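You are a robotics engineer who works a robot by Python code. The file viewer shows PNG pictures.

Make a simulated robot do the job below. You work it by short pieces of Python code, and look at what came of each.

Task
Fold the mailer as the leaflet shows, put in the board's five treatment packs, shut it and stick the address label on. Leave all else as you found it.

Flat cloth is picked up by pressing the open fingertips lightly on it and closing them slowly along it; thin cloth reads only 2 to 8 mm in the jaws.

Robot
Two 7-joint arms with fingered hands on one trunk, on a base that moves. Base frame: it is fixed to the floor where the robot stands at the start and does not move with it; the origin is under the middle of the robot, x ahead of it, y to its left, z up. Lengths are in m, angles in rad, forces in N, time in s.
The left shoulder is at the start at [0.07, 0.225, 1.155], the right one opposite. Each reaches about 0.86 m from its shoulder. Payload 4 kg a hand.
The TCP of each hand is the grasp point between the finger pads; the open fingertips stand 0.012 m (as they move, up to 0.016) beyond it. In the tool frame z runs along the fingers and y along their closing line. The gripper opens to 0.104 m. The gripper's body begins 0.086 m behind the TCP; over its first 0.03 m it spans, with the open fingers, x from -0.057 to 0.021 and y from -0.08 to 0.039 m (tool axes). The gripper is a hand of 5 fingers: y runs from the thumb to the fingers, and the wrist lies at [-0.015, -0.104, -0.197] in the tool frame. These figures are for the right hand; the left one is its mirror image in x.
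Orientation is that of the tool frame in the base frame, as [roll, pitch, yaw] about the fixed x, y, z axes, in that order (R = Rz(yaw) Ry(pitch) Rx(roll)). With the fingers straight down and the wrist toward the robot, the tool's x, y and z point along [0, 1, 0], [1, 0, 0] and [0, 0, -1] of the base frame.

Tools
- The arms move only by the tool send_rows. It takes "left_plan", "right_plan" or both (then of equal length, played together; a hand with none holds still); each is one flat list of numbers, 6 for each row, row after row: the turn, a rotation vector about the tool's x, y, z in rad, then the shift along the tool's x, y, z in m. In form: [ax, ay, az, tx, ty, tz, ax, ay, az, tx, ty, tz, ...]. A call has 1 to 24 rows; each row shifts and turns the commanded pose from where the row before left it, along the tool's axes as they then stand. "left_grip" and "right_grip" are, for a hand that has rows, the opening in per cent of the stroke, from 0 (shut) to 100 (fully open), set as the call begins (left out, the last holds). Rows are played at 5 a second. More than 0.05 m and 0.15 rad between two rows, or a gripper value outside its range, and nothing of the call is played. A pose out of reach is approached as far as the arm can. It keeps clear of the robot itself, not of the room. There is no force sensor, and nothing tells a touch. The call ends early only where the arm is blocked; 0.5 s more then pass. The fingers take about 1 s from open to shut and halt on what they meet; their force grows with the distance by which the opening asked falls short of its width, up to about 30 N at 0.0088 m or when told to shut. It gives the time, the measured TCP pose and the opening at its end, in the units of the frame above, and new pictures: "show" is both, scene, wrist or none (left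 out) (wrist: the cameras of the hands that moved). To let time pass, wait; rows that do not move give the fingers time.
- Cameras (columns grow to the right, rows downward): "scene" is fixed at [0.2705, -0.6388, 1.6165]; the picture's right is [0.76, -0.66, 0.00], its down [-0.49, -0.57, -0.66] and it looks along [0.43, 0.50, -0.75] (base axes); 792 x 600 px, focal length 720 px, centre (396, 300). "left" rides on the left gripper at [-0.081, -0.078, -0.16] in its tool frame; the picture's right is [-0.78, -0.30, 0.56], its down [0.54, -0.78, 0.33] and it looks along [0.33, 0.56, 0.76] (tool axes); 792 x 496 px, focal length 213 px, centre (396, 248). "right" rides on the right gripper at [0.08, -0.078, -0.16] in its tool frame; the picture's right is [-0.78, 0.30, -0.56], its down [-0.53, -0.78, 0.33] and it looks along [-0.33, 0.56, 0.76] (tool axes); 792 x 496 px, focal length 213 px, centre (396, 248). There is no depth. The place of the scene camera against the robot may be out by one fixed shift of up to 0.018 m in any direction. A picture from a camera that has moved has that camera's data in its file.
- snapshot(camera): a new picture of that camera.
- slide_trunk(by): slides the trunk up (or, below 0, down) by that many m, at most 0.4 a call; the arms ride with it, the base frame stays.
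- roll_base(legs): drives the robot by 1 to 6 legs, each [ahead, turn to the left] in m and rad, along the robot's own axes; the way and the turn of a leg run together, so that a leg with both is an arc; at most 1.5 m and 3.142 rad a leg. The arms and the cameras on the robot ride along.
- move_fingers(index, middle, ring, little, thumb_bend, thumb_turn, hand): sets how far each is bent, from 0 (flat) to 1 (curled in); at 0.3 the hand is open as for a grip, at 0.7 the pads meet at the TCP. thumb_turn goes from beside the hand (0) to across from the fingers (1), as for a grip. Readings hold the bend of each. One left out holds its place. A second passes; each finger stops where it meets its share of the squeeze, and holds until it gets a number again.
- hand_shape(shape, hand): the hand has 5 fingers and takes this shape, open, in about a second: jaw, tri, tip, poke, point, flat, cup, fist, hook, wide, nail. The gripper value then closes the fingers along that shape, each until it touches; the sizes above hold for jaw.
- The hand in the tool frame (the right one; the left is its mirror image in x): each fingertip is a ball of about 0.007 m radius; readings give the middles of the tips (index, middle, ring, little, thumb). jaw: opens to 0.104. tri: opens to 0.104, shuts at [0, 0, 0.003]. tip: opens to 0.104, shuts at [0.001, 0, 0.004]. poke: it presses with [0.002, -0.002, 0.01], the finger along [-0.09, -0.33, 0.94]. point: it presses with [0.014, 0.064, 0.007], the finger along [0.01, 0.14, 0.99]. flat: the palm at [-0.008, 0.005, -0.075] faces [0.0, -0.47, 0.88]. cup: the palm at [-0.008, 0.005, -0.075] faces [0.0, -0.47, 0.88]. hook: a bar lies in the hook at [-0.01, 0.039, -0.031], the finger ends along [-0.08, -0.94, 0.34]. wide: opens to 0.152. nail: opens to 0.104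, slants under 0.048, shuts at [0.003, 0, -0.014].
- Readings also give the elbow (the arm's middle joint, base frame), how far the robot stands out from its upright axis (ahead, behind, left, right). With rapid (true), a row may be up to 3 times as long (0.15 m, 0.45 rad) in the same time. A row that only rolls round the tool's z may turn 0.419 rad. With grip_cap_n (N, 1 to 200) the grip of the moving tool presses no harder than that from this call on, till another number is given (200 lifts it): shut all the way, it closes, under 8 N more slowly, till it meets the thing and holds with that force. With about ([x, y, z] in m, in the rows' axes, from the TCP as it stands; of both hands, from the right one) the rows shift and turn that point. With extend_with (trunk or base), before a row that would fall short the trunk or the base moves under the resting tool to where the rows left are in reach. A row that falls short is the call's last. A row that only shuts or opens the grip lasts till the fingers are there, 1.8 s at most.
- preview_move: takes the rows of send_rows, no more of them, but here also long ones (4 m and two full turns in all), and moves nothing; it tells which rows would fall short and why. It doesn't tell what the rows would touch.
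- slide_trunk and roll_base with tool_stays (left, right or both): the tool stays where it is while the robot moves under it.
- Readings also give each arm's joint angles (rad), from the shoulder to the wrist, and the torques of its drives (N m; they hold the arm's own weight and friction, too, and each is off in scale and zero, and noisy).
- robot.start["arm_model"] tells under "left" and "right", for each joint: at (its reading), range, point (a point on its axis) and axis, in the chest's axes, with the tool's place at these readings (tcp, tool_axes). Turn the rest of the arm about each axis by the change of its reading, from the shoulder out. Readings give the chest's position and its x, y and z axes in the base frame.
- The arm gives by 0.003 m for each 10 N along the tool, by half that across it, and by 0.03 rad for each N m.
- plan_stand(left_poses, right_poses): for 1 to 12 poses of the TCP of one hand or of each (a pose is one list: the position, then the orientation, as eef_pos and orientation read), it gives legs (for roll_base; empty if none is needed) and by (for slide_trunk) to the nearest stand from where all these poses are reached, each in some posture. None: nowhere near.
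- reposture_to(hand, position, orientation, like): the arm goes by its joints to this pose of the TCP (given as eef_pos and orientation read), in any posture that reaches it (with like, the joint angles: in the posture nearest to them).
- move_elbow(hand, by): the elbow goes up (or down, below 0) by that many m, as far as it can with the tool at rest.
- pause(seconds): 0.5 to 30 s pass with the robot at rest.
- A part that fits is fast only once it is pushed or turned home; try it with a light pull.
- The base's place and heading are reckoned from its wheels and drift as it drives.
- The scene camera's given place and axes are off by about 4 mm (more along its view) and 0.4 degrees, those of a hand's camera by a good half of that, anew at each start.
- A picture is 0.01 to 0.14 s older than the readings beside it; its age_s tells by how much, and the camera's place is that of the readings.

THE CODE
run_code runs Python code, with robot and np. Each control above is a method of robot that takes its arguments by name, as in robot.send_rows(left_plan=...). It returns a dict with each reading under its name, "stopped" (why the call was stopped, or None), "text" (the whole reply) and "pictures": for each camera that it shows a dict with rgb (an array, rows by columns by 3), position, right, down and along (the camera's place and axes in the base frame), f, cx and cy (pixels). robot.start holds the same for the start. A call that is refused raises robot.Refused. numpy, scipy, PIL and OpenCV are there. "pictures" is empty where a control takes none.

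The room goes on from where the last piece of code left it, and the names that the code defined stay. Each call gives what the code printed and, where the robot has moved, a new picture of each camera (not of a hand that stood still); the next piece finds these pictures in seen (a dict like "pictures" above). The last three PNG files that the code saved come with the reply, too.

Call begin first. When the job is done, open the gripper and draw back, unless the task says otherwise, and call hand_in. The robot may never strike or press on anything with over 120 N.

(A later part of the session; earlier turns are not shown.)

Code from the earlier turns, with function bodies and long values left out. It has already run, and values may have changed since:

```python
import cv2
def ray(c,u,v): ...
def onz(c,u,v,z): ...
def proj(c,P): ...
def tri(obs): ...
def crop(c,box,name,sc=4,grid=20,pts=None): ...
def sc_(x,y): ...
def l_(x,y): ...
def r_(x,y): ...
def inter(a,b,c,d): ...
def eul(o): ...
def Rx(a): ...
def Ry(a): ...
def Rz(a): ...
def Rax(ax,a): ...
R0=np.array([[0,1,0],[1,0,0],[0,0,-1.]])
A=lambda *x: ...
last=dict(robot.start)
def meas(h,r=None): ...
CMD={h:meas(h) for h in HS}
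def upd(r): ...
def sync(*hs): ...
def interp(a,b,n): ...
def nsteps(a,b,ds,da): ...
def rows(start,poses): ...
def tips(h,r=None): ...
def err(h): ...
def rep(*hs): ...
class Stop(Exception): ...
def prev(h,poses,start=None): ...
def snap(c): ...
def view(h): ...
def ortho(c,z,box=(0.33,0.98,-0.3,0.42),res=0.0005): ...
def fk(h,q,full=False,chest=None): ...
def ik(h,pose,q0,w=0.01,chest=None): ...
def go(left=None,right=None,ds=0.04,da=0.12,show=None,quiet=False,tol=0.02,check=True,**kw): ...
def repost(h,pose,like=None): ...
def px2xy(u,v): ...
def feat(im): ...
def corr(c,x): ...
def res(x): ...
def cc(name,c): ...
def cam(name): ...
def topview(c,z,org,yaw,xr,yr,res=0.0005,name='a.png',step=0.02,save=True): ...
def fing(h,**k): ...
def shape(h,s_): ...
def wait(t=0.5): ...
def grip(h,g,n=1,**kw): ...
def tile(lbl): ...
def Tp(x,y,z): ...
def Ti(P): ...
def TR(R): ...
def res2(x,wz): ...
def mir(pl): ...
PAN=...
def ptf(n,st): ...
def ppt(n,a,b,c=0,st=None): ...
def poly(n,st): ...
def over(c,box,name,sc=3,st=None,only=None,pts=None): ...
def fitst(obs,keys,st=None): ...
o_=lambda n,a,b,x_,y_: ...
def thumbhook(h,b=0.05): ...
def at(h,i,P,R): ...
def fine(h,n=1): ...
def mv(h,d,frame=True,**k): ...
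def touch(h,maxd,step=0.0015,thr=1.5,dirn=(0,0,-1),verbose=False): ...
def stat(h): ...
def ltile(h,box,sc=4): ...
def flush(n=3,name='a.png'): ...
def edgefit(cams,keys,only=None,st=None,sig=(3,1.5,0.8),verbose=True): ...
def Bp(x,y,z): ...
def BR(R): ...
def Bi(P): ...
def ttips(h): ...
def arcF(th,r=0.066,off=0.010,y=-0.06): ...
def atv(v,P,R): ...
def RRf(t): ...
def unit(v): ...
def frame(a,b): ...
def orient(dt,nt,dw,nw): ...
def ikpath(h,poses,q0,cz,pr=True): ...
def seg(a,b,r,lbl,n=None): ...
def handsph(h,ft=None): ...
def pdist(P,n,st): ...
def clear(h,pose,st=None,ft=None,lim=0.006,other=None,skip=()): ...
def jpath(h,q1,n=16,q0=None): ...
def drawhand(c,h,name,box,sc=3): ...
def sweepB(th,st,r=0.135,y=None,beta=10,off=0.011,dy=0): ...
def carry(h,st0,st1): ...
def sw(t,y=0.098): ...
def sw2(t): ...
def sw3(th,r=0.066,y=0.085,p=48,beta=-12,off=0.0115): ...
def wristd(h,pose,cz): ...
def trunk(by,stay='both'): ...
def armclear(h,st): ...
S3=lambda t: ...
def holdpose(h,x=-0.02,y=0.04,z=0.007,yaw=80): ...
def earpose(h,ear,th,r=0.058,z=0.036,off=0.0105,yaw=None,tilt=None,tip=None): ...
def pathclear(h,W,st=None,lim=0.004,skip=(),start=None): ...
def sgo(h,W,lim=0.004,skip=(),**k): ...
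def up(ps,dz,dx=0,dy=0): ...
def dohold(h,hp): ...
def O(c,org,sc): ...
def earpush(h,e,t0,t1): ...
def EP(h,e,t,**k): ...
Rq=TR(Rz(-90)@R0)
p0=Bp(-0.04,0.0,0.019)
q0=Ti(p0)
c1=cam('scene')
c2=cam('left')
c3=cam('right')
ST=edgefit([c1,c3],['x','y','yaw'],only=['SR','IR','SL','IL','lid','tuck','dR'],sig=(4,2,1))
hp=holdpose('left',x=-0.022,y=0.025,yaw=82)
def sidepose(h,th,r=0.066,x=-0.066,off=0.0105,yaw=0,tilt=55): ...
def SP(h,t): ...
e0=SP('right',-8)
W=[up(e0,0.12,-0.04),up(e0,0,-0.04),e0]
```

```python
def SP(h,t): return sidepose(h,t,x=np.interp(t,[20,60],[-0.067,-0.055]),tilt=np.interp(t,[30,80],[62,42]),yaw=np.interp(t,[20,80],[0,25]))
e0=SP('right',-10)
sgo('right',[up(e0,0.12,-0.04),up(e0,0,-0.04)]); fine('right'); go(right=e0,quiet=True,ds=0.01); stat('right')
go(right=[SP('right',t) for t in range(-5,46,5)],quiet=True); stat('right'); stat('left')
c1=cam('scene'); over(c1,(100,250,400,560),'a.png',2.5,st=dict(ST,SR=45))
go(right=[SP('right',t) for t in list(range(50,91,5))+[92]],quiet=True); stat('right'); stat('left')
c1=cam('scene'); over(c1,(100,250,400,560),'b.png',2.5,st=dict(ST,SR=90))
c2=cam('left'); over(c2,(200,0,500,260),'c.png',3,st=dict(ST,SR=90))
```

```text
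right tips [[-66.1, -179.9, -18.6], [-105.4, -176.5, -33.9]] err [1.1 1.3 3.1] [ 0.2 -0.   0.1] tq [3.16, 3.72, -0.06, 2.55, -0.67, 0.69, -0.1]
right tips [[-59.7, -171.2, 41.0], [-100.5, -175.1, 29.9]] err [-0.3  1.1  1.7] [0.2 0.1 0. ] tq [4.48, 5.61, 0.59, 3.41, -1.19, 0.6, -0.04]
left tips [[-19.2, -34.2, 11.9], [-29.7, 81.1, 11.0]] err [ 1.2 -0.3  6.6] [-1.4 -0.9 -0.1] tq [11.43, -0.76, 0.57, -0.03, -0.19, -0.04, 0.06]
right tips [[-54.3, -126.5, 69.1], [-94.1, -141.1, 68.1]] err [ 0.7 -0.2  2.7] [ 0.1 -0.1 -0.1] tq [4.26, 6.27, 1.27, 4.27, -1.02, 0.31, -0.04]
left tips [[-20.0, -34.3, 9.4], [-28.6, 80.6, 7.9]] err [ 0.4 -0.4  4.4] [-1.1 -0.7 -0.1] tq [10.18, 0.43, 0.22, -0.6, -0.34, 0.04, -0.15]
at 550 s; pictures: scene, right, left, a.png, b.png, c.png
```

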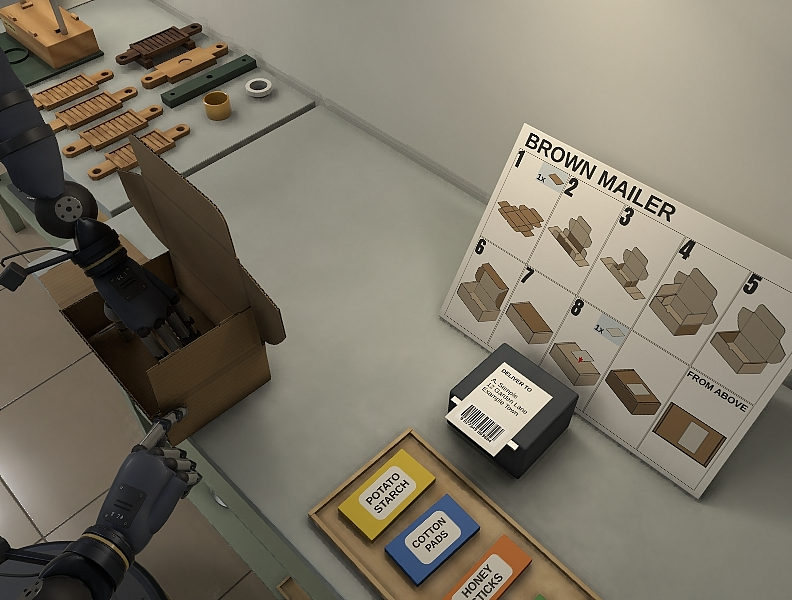

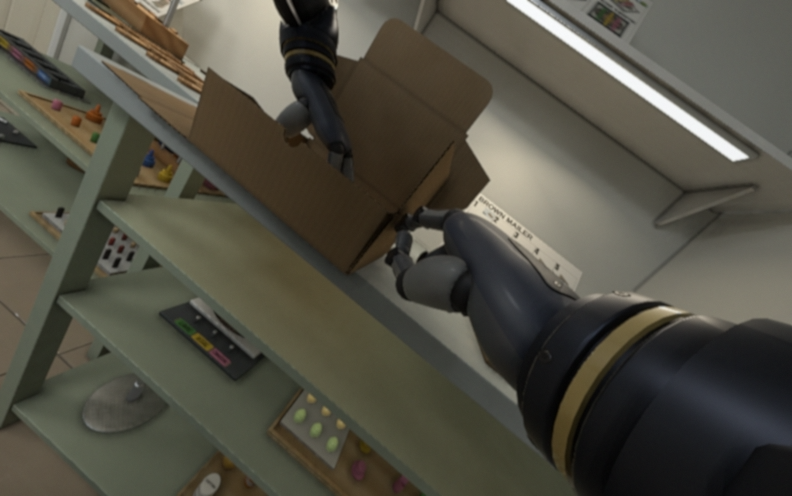

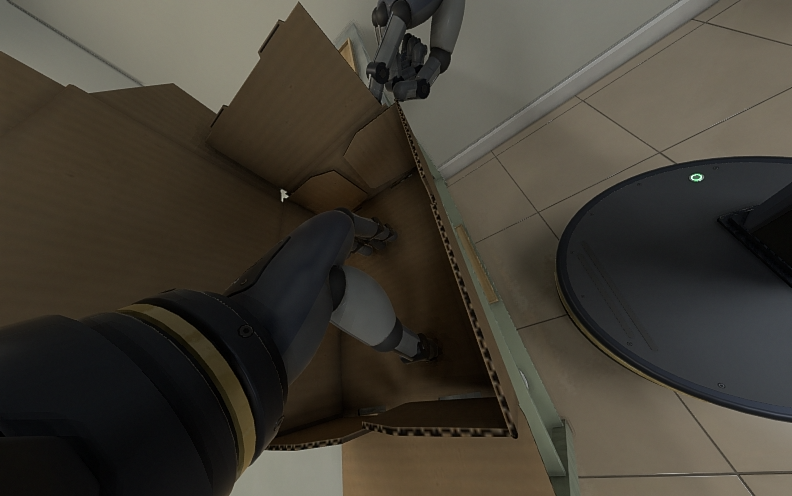

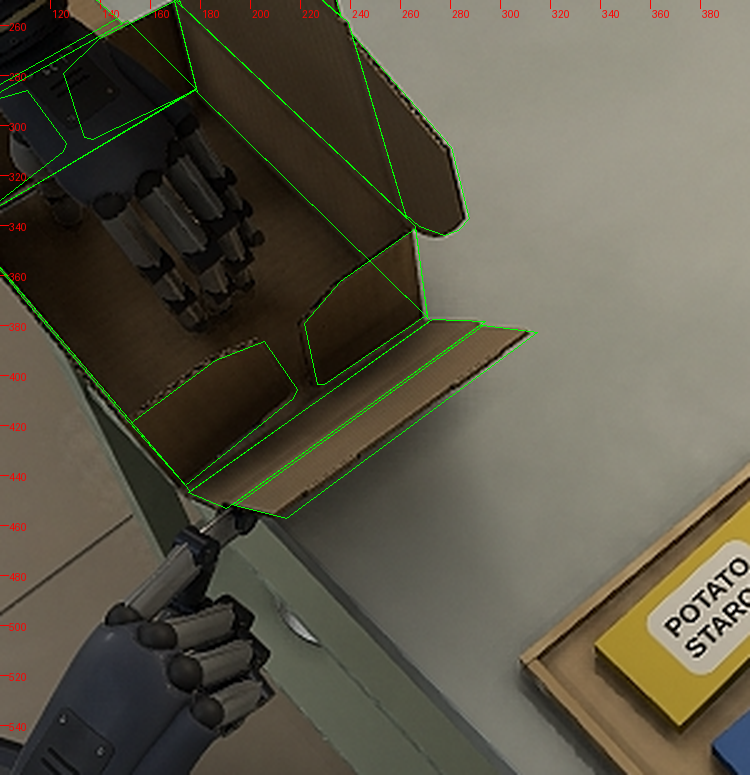

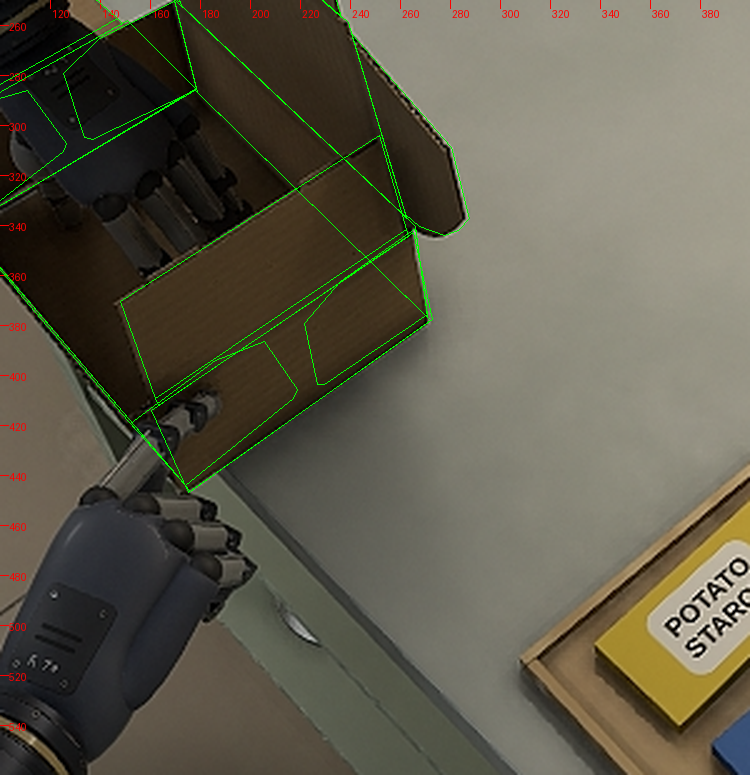

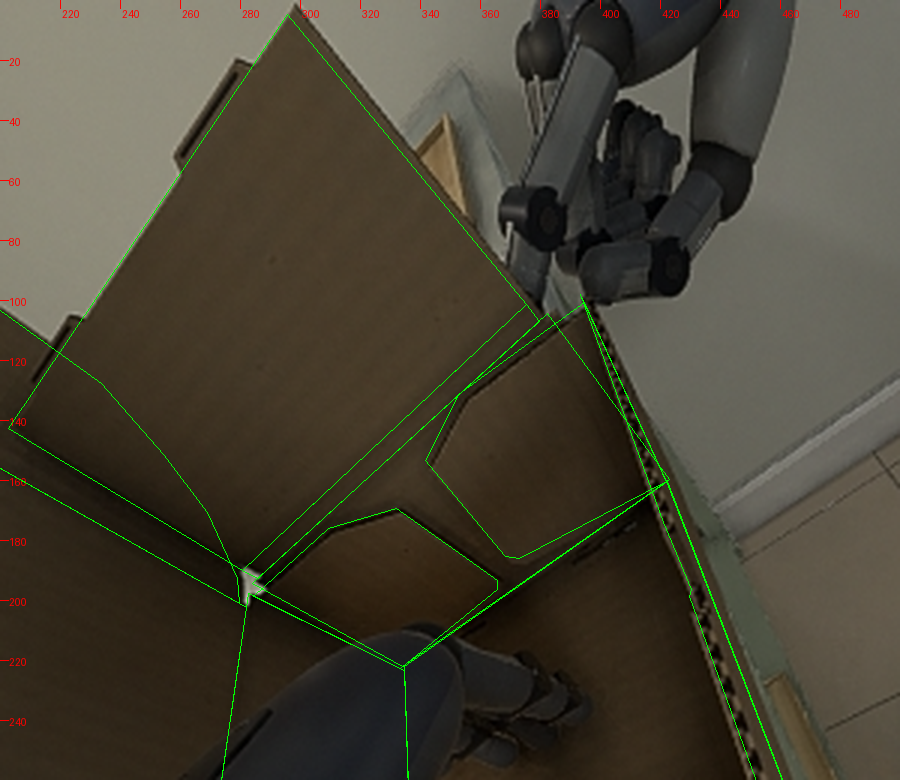

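```python
go(right=[SP('right',t) for t in range(85,44,-5)],quiet=True); mv('right',(-0.04,-0.02,0),quiet=True)
ST['SR']=60
mv('right',(0.0,-0.03,0.16),quiet=True); shape('right','jaw')
mv('left',(0,0,0.12),quiet=True); go(left=(Bp(-0.09,0.22,0.14),BR(Rz(-45)@R0)),quiet=True); shape('left','point')
c1=cam('scene');c2=cam('left');c3=cam('right')
ST=edgefit([c1],['SR'],only=['SR','IR'],sig=(3,1.5,0.8))
over(c1,(20,110,330,500),'a.png',3); over(c2,(200,0,650,400),'b.png',2.5)
```

```text
{'SR': 61.4}
at 563 s; pictures: scene, right, left, a.png, b.png
```

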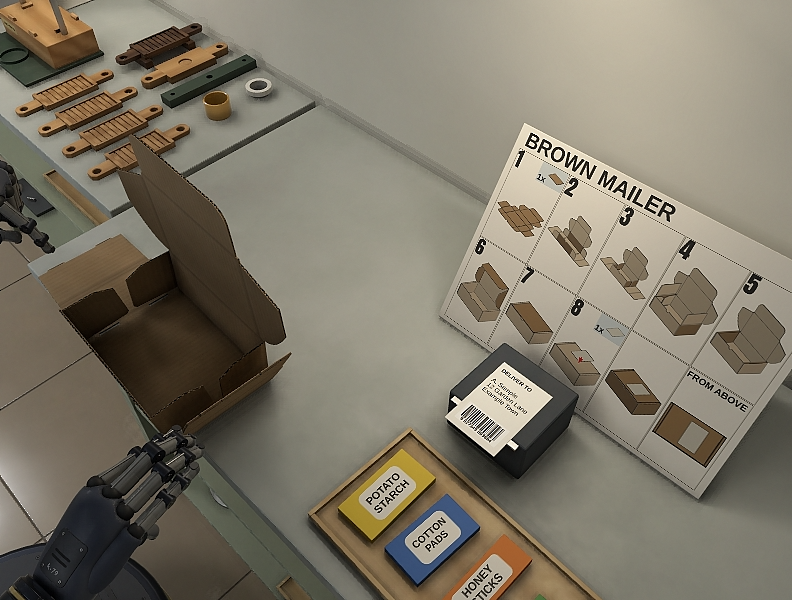

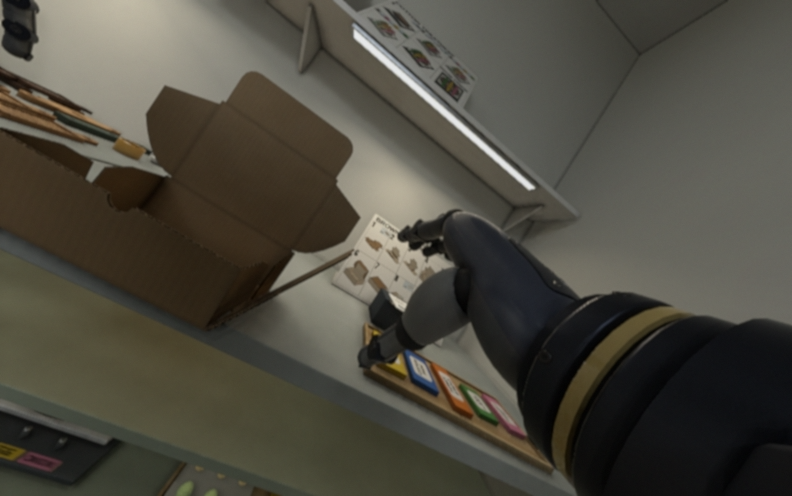

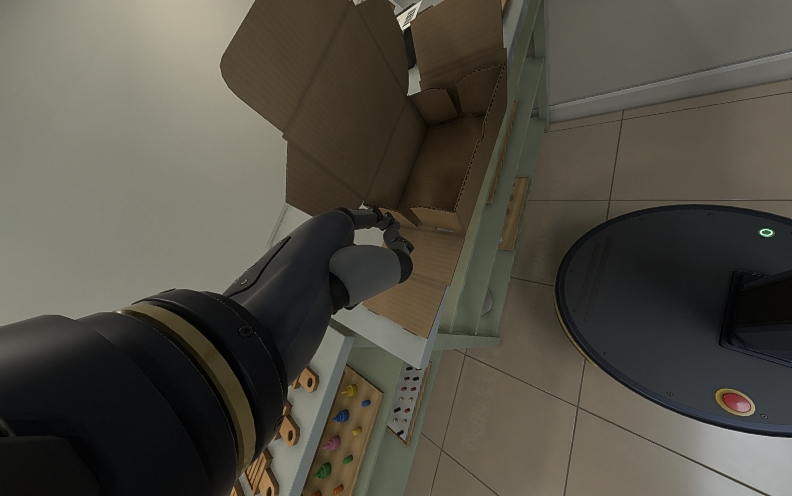

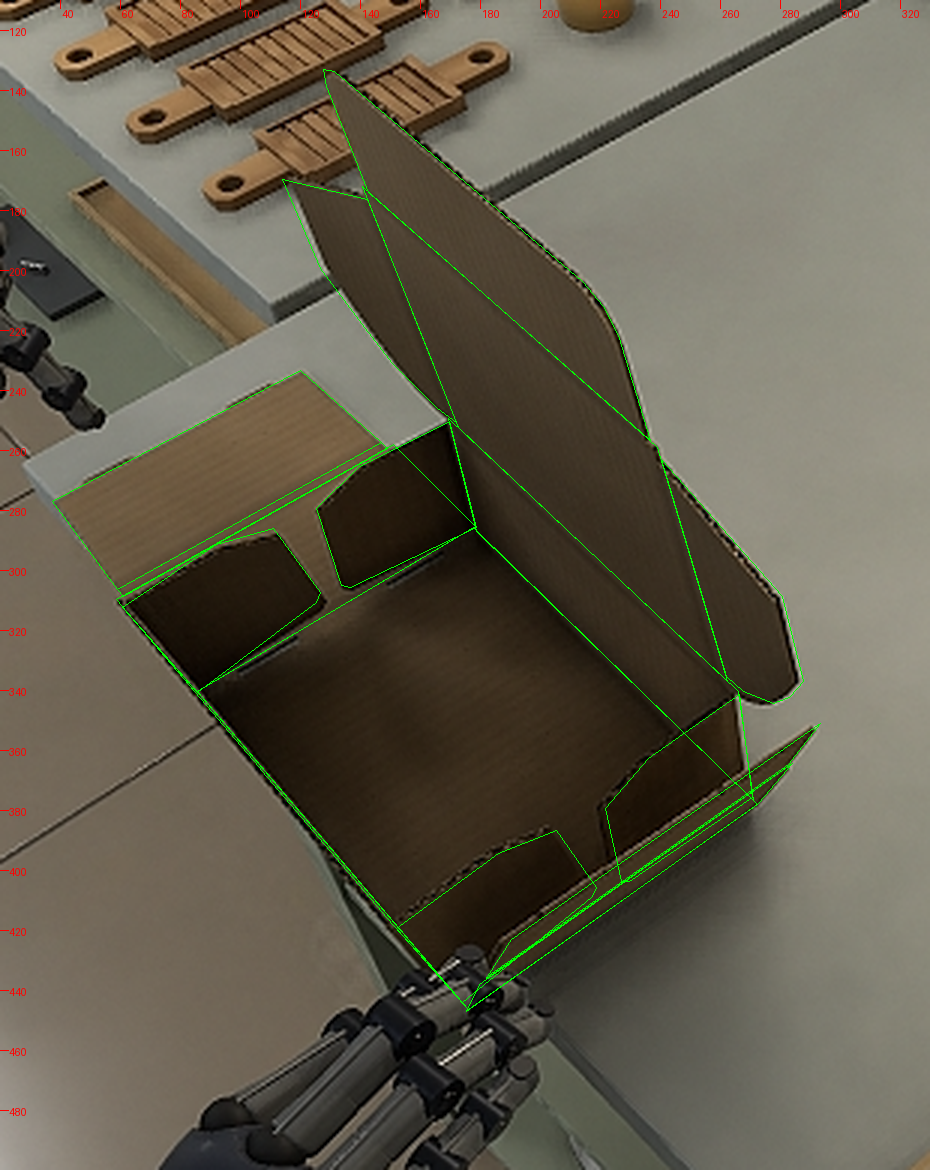

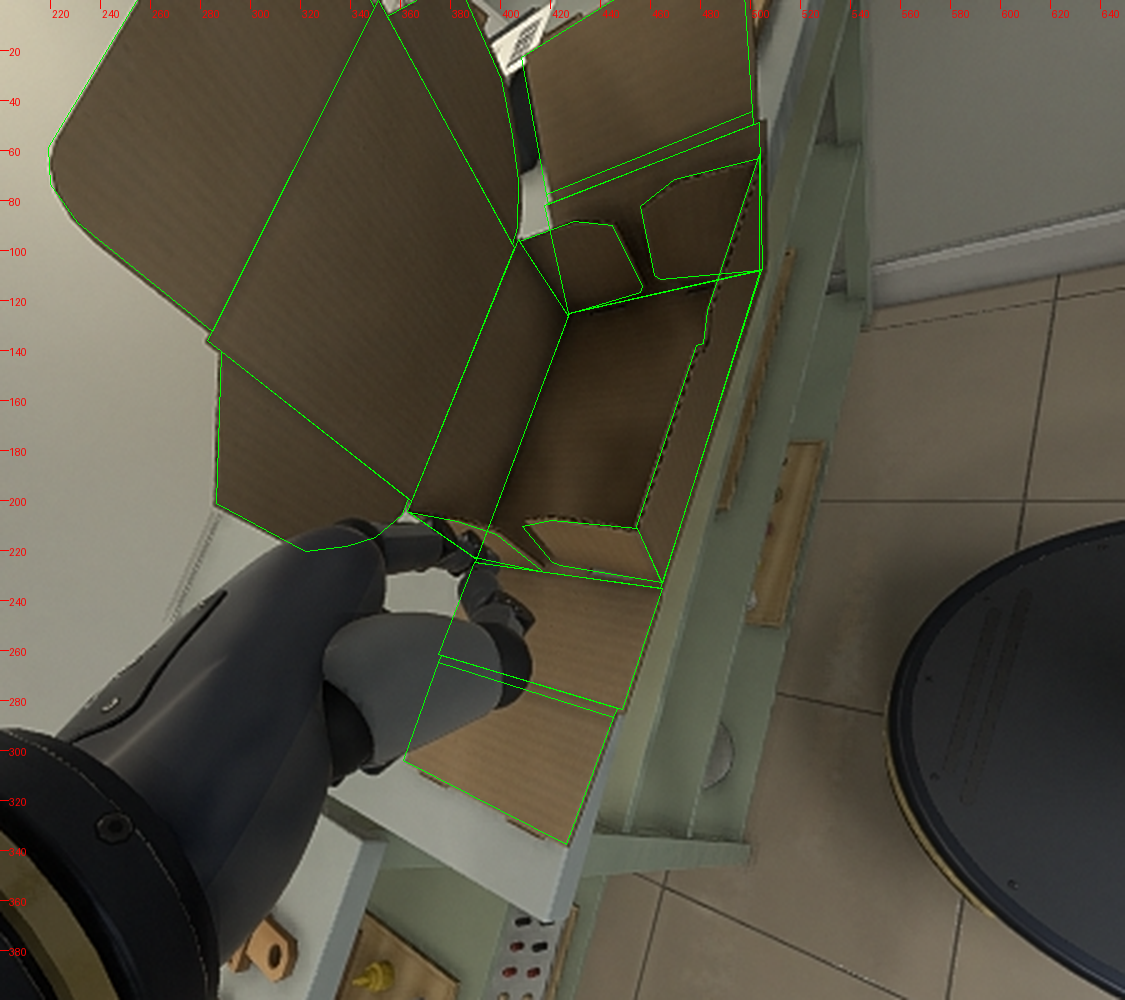

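```python
Rq=BR(Ry(10)@Rz(97)@R0)
a=at('right',0,Bp(-0.045,0.075,0.016),Rq); b=at('right',0,Bp(-0.0765-0.002+0.007-0.011,0.075,0.016),Rq)
print(clear('right',b,lim=0.005))
sgo('right',[(Bp(-0.1,-0.05,0.2),BR(Rz(60)@R0)),up(a,0.13),up(a,0.01)]); fine('right')
go(right=[a,b],ds=0.005,quiet=True); go(right=up(a,0.01),quiet=True)
c1=cam('scene');c2=cam('left')
ST.update(x=-0.105,yaw=1); ST=edgefit([c1,c2],['x','y','yaw'],only=['SR','IR','SL','IL','lid','tuck','dR'],sig=(3,2,1))
print(Ti(ppt('SL',-77.5,186)))
hp=holdpose('right',x=-0.022,y=0.025,yaw=82)
sgo('right',up(hp,0.02),skip=('base',),lim=0.002); fine('right'); go(right=hp,ds=0.008,quiet=True); stat('right')
over(cam('left'),(200,0,650,400),'b.png',2)
```

```text
{'index/F': -8, 'index_tip/F': -6}
NOT CLEAR right {'wrist/tuck': -10, 'wrist/lid': -7, 'wrist/dR': -1}
Traceback (most recent call last):
  File "code63", line 5, in <module>
    sgo('right',[(Bp(-0.1,-0.05,0.2),BR(Rz(60)@R0)),up(a,0.13),up(a,0.01)]); fine('right')
    ~~~^^^^^^^^^^^^^^^^^^^^^^^^^^^^^^^^^^^^^^^^^^^^^^^^^^^^^^^^^^^^^^^^^^^^
  File "code53", line 12, in sgo
    if o: print('NOT CLEAR',h,o); raise Stop('clear')
                                  ^^^^^^^^^^^^^^^^^^^
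Stop: clear
at 563 s; pictures: none, as the robot has not moved
```

```python
Rq=BR(Ry(7)@Rz(95)@R0)
a=at('right',0,Bp(-0.058,0.075,0.016),Rq); b=at('right',0,Bp(-0.0765-0.002+0.007-0.011,0.075,0.016),Rq)
sgo('right',[(Bp(-0.12,-0.05,0.2),BR(Rz(60)@R0)),up(a,0.11,-0.01),up(a,0.01)],lim=0.002); fine('right')
go(right=[a,b],ds=0.005,quiet=True); go(right=up(a,0.01),quiet=True)
c1=cam('scene');c2=cam('left')
ST.update(x=-0.105,yaw=1); ST=edgefit([c1,c2],['x','y','yaw'],only=['SR','IR','SL','IL','lid','tuck','dR'],sig=(3,2,1))
print(Ti(ppt('SL',-77.5,186)))
hp=holdpose('right',x=-0.026,y=0.025,yaw=82)
sgo('right',up(hp,0.02),skip=('base',),lim=0.002); fine('right'); go(right=hp,ds=0.008,quiet=True); stat('right')
over(cam('left'),(200,0,650,400),'b.png',2)
```

```text
PREVIEW chunk 0 of 20 right hand would fall short: row 5, 6, 7, 8, 9, 10, 11 (row 5: joint 4 at its end (1 is at the shoulder); short by 0.016 m and 0.105 rad; another posture of the arm reaches the last pose; with extend_with the robot looks for a place from which the rows are in reach)
right fingertips at the last pose, as now bent (base frame): [[0.382, 0.083, 0.83], [0.398, 0.086, 0.827], [0.415, 0.088, 0.829], [0.433, 0.088, 0.846], [0.404, -0.034, 0.83]]
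Traceback (most recent call last):
  File "code64", line 4, in <module>
    sgo('right',[(Bp(-0.12,-0.05,0.2),BR(Rz(60)@R0)),up(a,0.11,-0.01),up(a,0.01)],lim=0.002); fine('right')
    ~~~^^^^^^^^^^^^^^^^^^^^^^^^^^^^^^^^^^^^^^^^^^^^^^^^^^^^^^^^^^^^^^^^^^^^^^^^^^^^^^^^^^^^^
  File "code53", line 13, in sgo
    return go(**{h:W},quiet=True,**k)
  File "code8", line 37, in go
    print('PREVIEW chunk',k,'of',N,t); raise Stop('preview')
                                       ^^^^^^^^^^^^^^^^^^^^^
Stop: preview
at 563 s; pictures: scene
```

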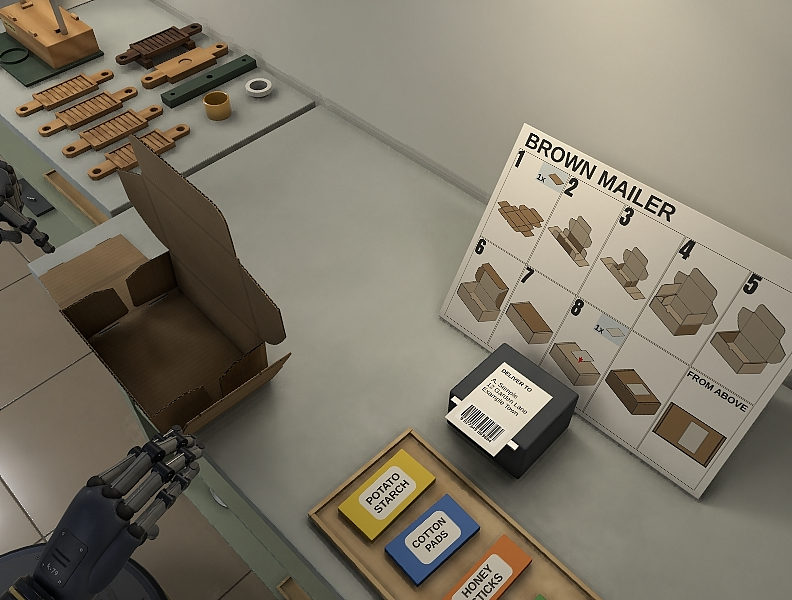

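```python
W=[(Bp(-0.13,-0.04,0.13),BR(Rz(60)@R0)),up(a,0.10,-0.01),up(a,0.01)]
print(pathclear('right',W,lim=0.002),prev('right',W)[:200])
sgo('right',W,lim=0.002); fine('right')
go(right=[a,b],ds=0.005,quiet=True); go(right=up(a,0.01),quiet=True)
c1=cam('scene');c2=cam('left')
ST.update(x=-0.105,yaw=1); ST=edgefit([c1,c2],['x','y','yaw'],only=['SR','IR','SL','IL','lid','tuck','dR'],sig=(3,2,1))
print(Ti(ppt('SL',-77.5,186)))
hp=holdpose('right',x=-0.026,y=0.025,yaw=82)
sgo('right',up(hp,0.02),skip=('base',),lim=0.002); fine('right'); go(right=hp,ds=0.008,quiet=True); stat('right')
over(cam('left'),(200,0,650,400),'b.png',2)
```

```text
{} right hand would fall short: row 1, 2 (row 1: joint 4 at its end (1 is at the shoulder); short by 0.09 m and 0.559 rad; another posture of the arm reaches the last pose; with extend_with the robot loo
PREVIEW chunk 0 of 20 right hand would fall short: row 7, 8, 11 (row 7: joint 4 at its end (1 is at the shoulder); short by 0.017 m and 0.105 rad; another posture of the arm reaches the last pose; with extend_with the robot looks for a place from which the rows are in reach)
right fingertips at the last pose, as now bent (base frame): [[0.381, 0.083, 0.83], [0.398, 0.085, 0.827], [0.415, 0.088, 0.828], [0.433, 0.088, 0.845], [0.404, -0.034, 0.83]]
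Traceback (most recent call last):
  File "code65", line 4, in <module>
    sgo('right',W,lim=0.002); fine('right')
    ~~~^^^^^^^^^^^^^^^^^^^^^
  File "code53", line 13, in sgo
    return go(**{h:W},quiet=True,**k)
  File "code8", line 37, in go
    print('PREVIEW chunk',k,'of',N,t); raise Stop('preview')
                                       ^^^^^^^^^^^^^^^^^^^^^
Stop: preview
at 563 s; pictures: scene
```

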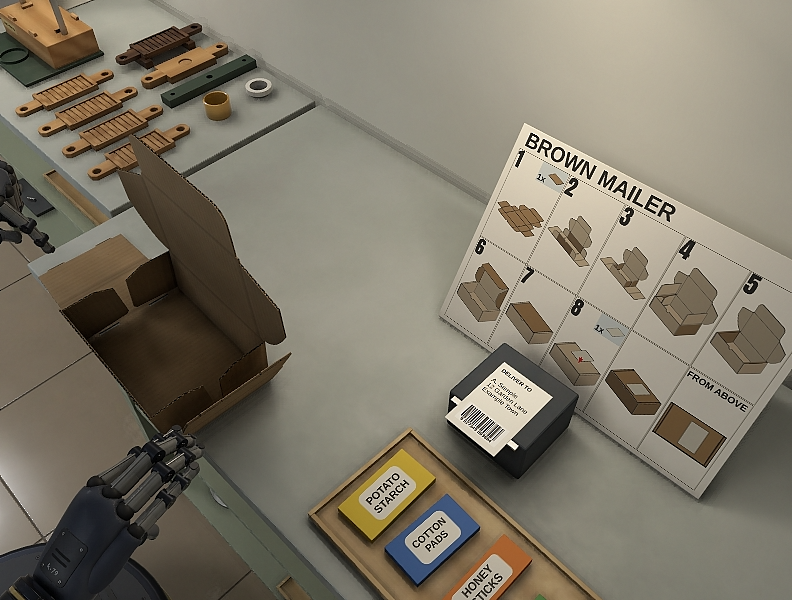

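```python
trunk(0.08)
W=[(Bp(-0.12,-0.04,0.15),BR(Rz(60)@R0)),up(a,0.10,-0.01),up(a,0.01)]
sgo('right',W,lim=0.002); fine('right')
go(right=[a,b],ds=0.005,quiet=True); go(right=up(a,0.01),quiet=True)
c1=cam('scene');c2=cam('left')
ST.update(x=-0.105,yaw=1); ST=edgefit([c1,c2],['x','y','yaw'],only=['SR','IR','SL','IL','lid','tuck','dR'],sig=(3,2,1))
print(Ti(ppt('SL',-77.5,186)))
hp=holdpose('right',x=-0.026,y=0.025,yaw=82)
sgo('right',up(hp,0.02),skip=('base',),lim=0.002); fine('right'); go(right=hp,ds=0.008,quiet=True); stat('right')
over(cam('left'),(200,0,650,400),'b.png',2)
```

```text
trunk [0.0001, -0.0001, 1.359] None
{'x': -0.1056, 'y': -0.0263, 'yaw': -0.3}
[-0.1821  0.1602  0.0016]
right tips [[-23.3, 35.2, 11.0], [-31.9, -83.9, 11.0]] err [2.1 0.7 5.7] [ 0.9 -0.7  0.1] tq [7.82, 0.64, 0.51, 2.36, -0.13, -0.09, -0.15]
at 581 s; pictures: scene, right, left, b.png
```

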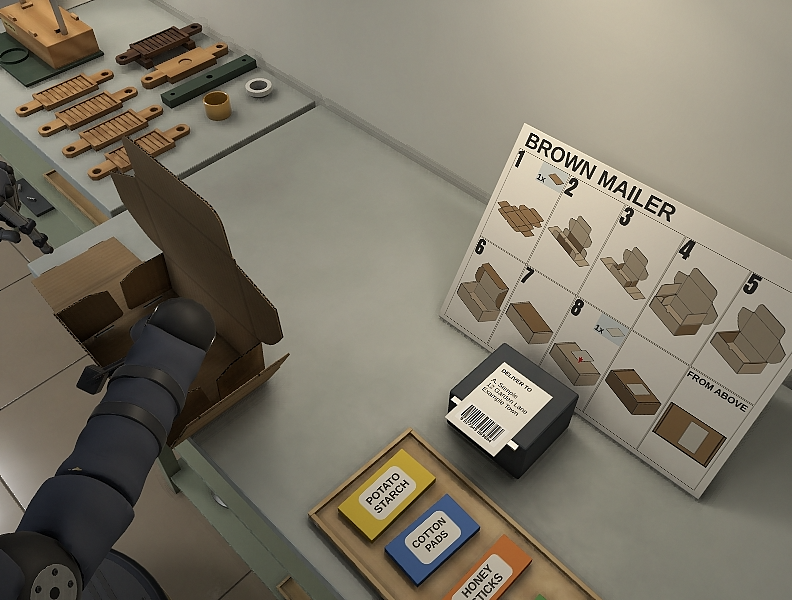

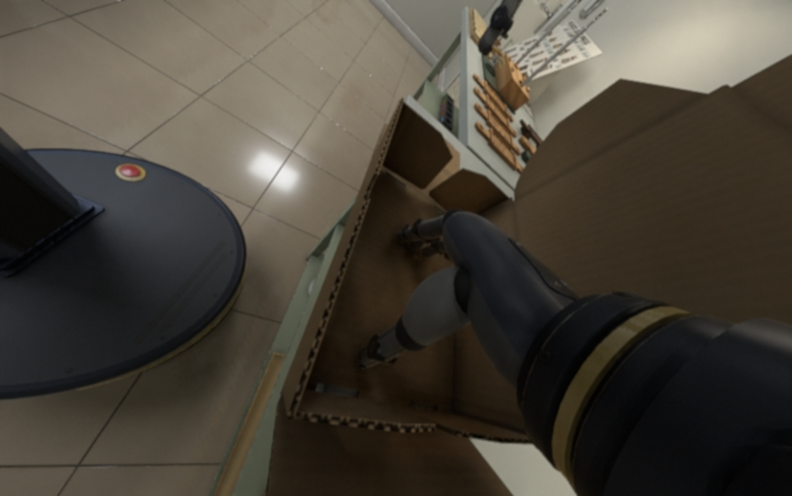

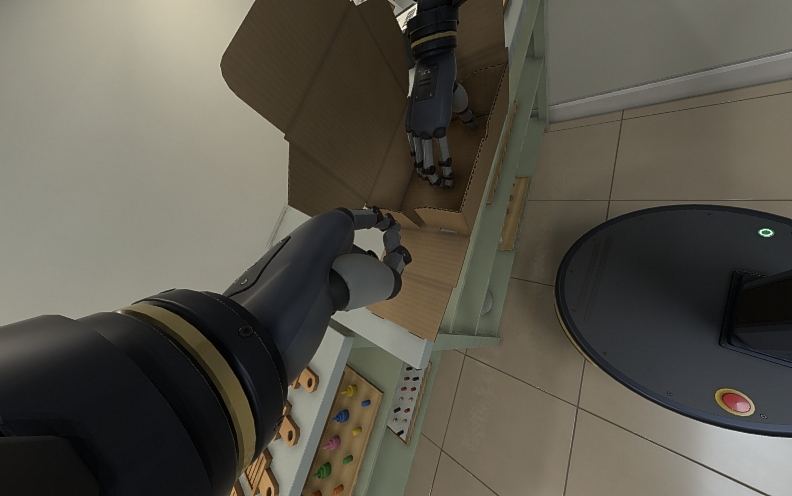

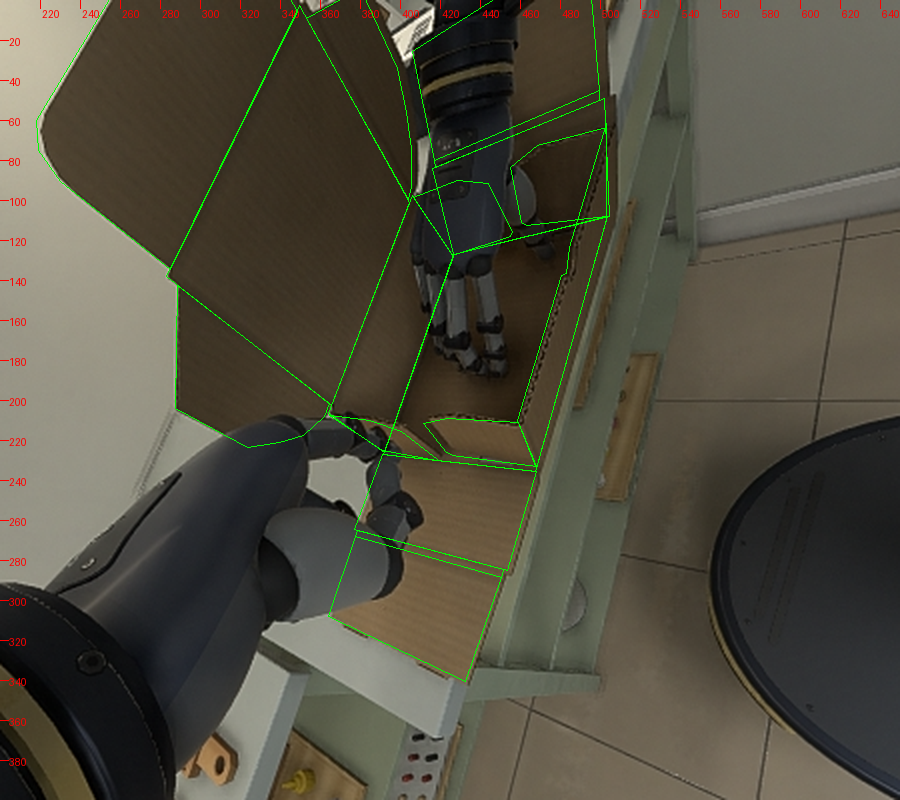

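```python
ST['dL']=8
for t in (55,60,65,70,75,80,85,90):
    s2=dict(ST,SL=t); P=np.array([ppt('IL',74-3.5*u,202+76*u,st=s2) for u in np.linspace(0,1,20)]+[ppt('SL',77.5,196,st=s2)])
    R,t_=ptf('dL',s2); q=(P-t_)@R*1000; ins=np.array([cv2.pointPolygonTest(np.array(PAN['dL'][3],np.float32),(float(a),float(b)),True) for a,b,_ in q])
    print(t,'min gap in front of dust flap', q[ins>-2,2].min().round(1) if (ins>-2).any() else None)
def SP(h,t): return sidepose(h,t,x=np.interp(t,[20,60],[-0.068,-0.055]),tilt=np.interp(t,[30,80],[62,42]),yaw=np.interp(t,[20,80],[0,25]))
e0=SP('left',-10)
sgo('left',[up(e0,0.12,-0.04),up(e0,0,-0.04)]); fine('left'); go(left=e0,quiet=True,ds=0.01); stat('left')
go(left=[SP('left',t) for t in range(-5,61,5)],quiet=True); stat('left'); stat('right')
c1=cam('scene'); over(c1,(20,130,250,380),'a.png',3,st=dict(ST,SL=60))
c3=cam('right'); over(c3,(350,0,650,260),'b.png',3,st=dict(ST,SL=60))
```

```text
55 min gap in front of dust flap None
60 min gap in front of dust flap None
65 min gap in front of dust flap None
70 min gap in front of dust flap -2.6
75 min gap in front of dust flap -1.0
80 min gap in front of dust flap 0.8
85 min gap in front of dust flap 2.6
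90 min gap in front of dust flap 4.5
left tips [[-68.1, 179.2, -23.5], [-107.0, 175.2, -38.5]] err [-0.4 -2.  -1.5] [-0.1  0.3  0.1] tq [2.76, 0.07, -0.62, 1.08, -0.44, -0.91, 0.05]
left tips [[-55.2, 158.2, 52.6], [-94.9, 165.5, 42.5]] err [ 0.5 -2.5 -2.6] [0.  0.1 0.1] tq [5.24, 4.79, 0.72, 4.06, -1.23, -0.82, 0.01]
right tips [[-22.7, 35.3, 10.5], [-32.6, -84.3, 9.9]] err [2.5 0.7 5.1] [ 1.  -0.7 -0.2] tq [7.36, 1.07, -0.06, 1.92, -0.15, -0.77, -0.13]
at 591 s; pictures: scene, left, a.png, b.png
```

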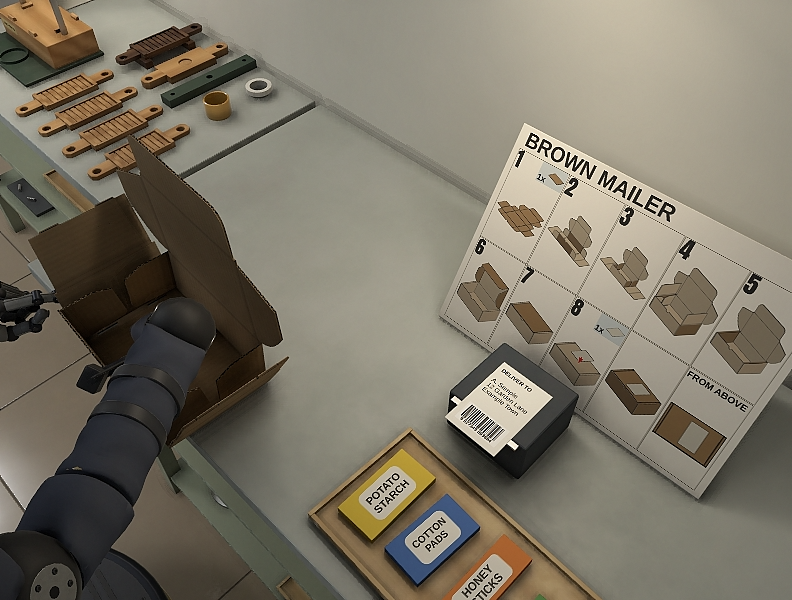

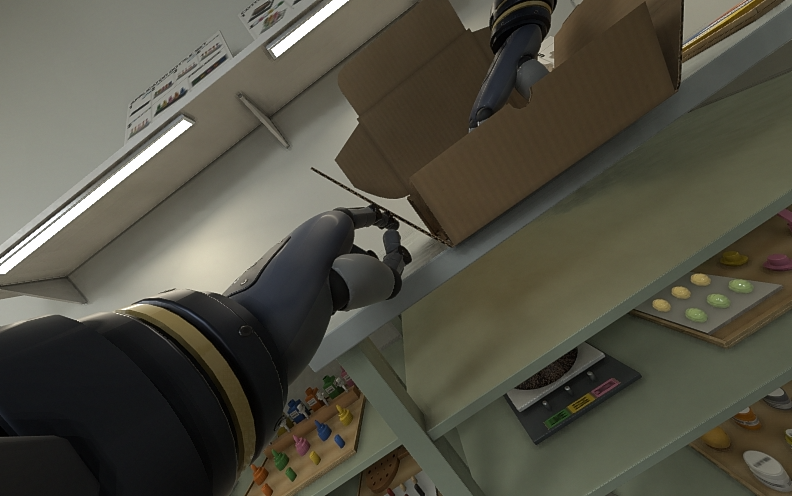

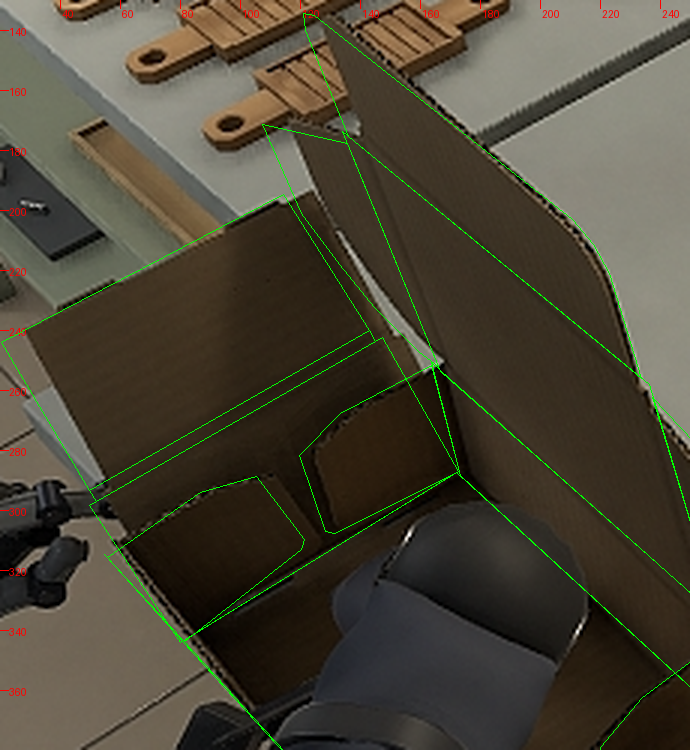

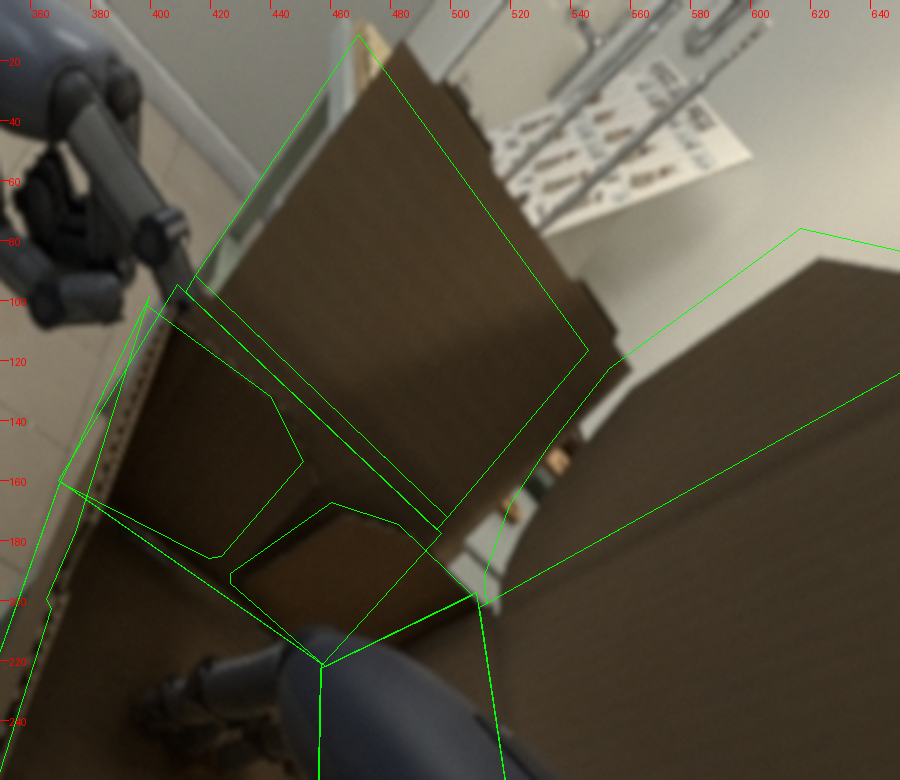

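```python
go(left=[SP('left',t) for t in range(55,19,-5)],quiet=True)
mv('right',(0,0,0.012),quiet=True)
c1=cam('scene');c2=cam('left');c3=cam('right')
ST.update(x=-0.101,yaw=-2.8,SL=31); ST=edgefit([c1],['x','y','yaw'],only=['SR','IR','lid','tuck','dR','eBL','eBR'],sig=(2,1))
ST=edgefit([c1],['SL'],only=['SL','IL'],sig=(2,1))
hp=(Bp(0.003,-0.025,0.007),BR(Ry(7)@Rz(90)@R0)); print(clear('right',hp,lim=0.01))
go(right=up(hp,0.014),quiet=True,ds=0.008,da=0.04); fine('right')
c1=cam('scene'); over(c1,(20,110,330,500),'a.png',2.5)
```

```text
{'x': -0.1032, 'y': -0.029, 'yaw': -2.3}
{'SL': 36.7}
{'index/base': 7, 'index_tip/base': -2, 'middle/base': 2, 'middle_tip/base': -6, 'ring/base': 5, 'ring_tip/base': -4, 'thumb/base': 6, 'thumb_tip/base': -1, 'wrist/lid': -11, 'collar/lid': 3, 'wrist/tuck': -1, 'wrist/dR': -17, 'collar/dR': 6, 'index/table': 10, 'index_tip/table': 1, 'middle/table': 5, 'middle_tip/table': -3, 'ring/table': 8, 'ring_tip/table': -1, 'thumb/table': 9, 'thumb_tip/table': 2}
at 597 s; pictures: scene, right, left, a.png
```

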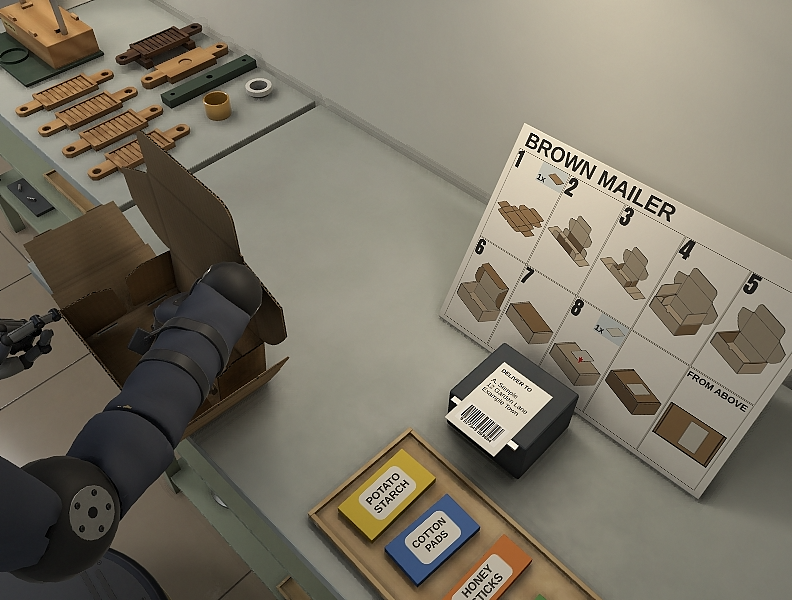

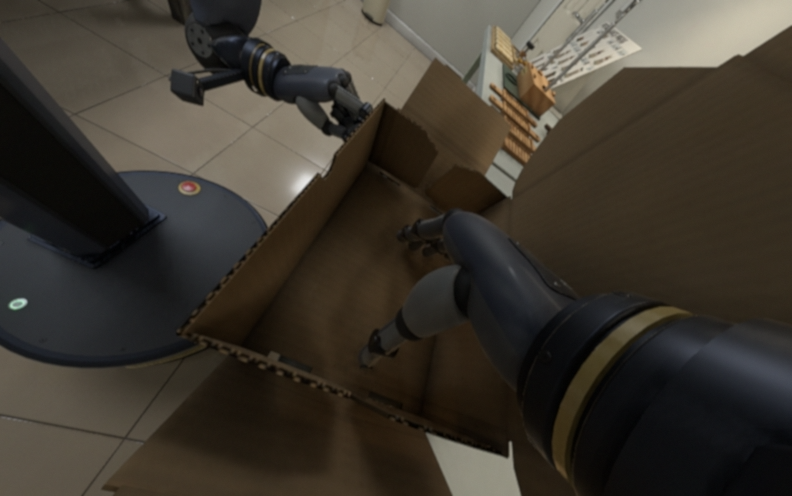

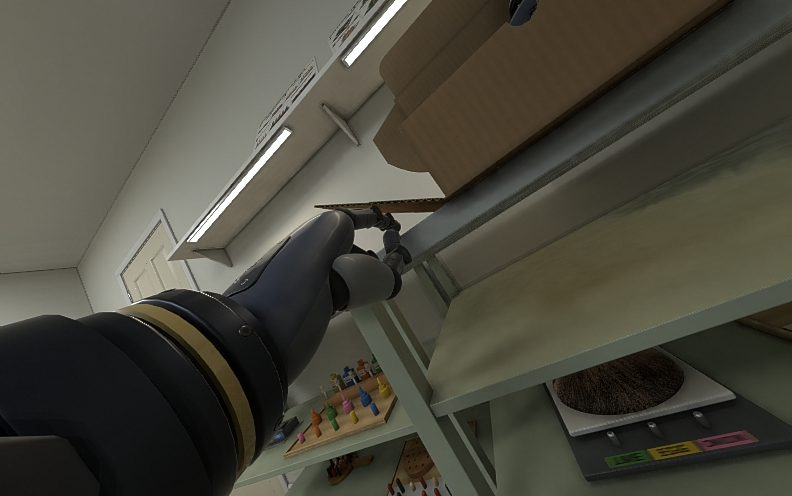

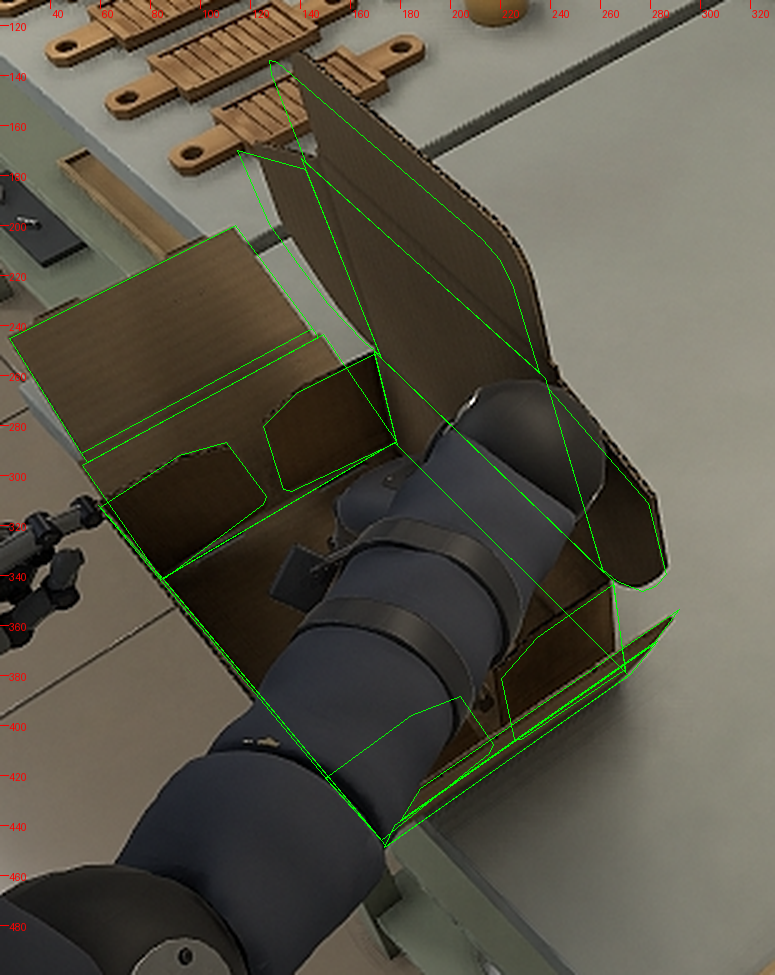

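```python
go(right=up(hp,0.001),ds=0.008,quiet=True); stat('right')
def SP(h,t): return sidepose(h,t,x=-0.056,tilt=np.interp(t,[30,80],[60,42]),yaw=np.interp(t,[20,80],[0,25]))
go(left=[SP('left',t) for t in range(22,78,5)],quiet=True); stat('left')
c1=cam('scene'); over(c1,(20,130,250,380),'a.png',3,st=dict(ST,SL=77,lid=3))
go(left=[SP('left',t) for t in (82,87,92)],quiet=True); stat('left'); stat('right'); wait(1)
c1=cam('scene'); over(c1,(20,130,250,380),'b.png',3,st=dict(ST,SL=90,lid=3))
```

```text
right tips [[-4.4, 34.7, 14.6], [3.4, -85.1, 13.3]] err [0.8 0.6 7.3] [ 1.  -0.1  0.2] tq [9.09, -0.37, 0.17, 2.09, -0.39, 0.01, -0.12]
left tips [[-55.5, 142.2, 60.8], [-94.6, 153.2, 59.1]] err [ 1.4 -2.5 -1.5] [ 0.2 -0.   0.2] tq [4.89, 5.99, 1.63, 5.51, -1.39, -0.7, -0.04]
left tips [[-53.2, 128.4, 64.3], [-93.9, 139.0, 65.0]] err [ 0.9  0.5 -0.5] [-0.3 -0.2  0.5] tq [5.78, 2.21, 1.54, 5.9, -1.85, 0.15, -0.03]
right tips [[-4.8, 34.0, 13.9], [3.4, -85.7, 12.5]] err [0.6 0.1 6.6] [ 1.  -0.2  0.4] tq [9.42, -1.23, -0.27, 1.81, -0.4, 0.29, -0.07]
at 602 s; pictures: scene, right, left, a.png, b.png
```

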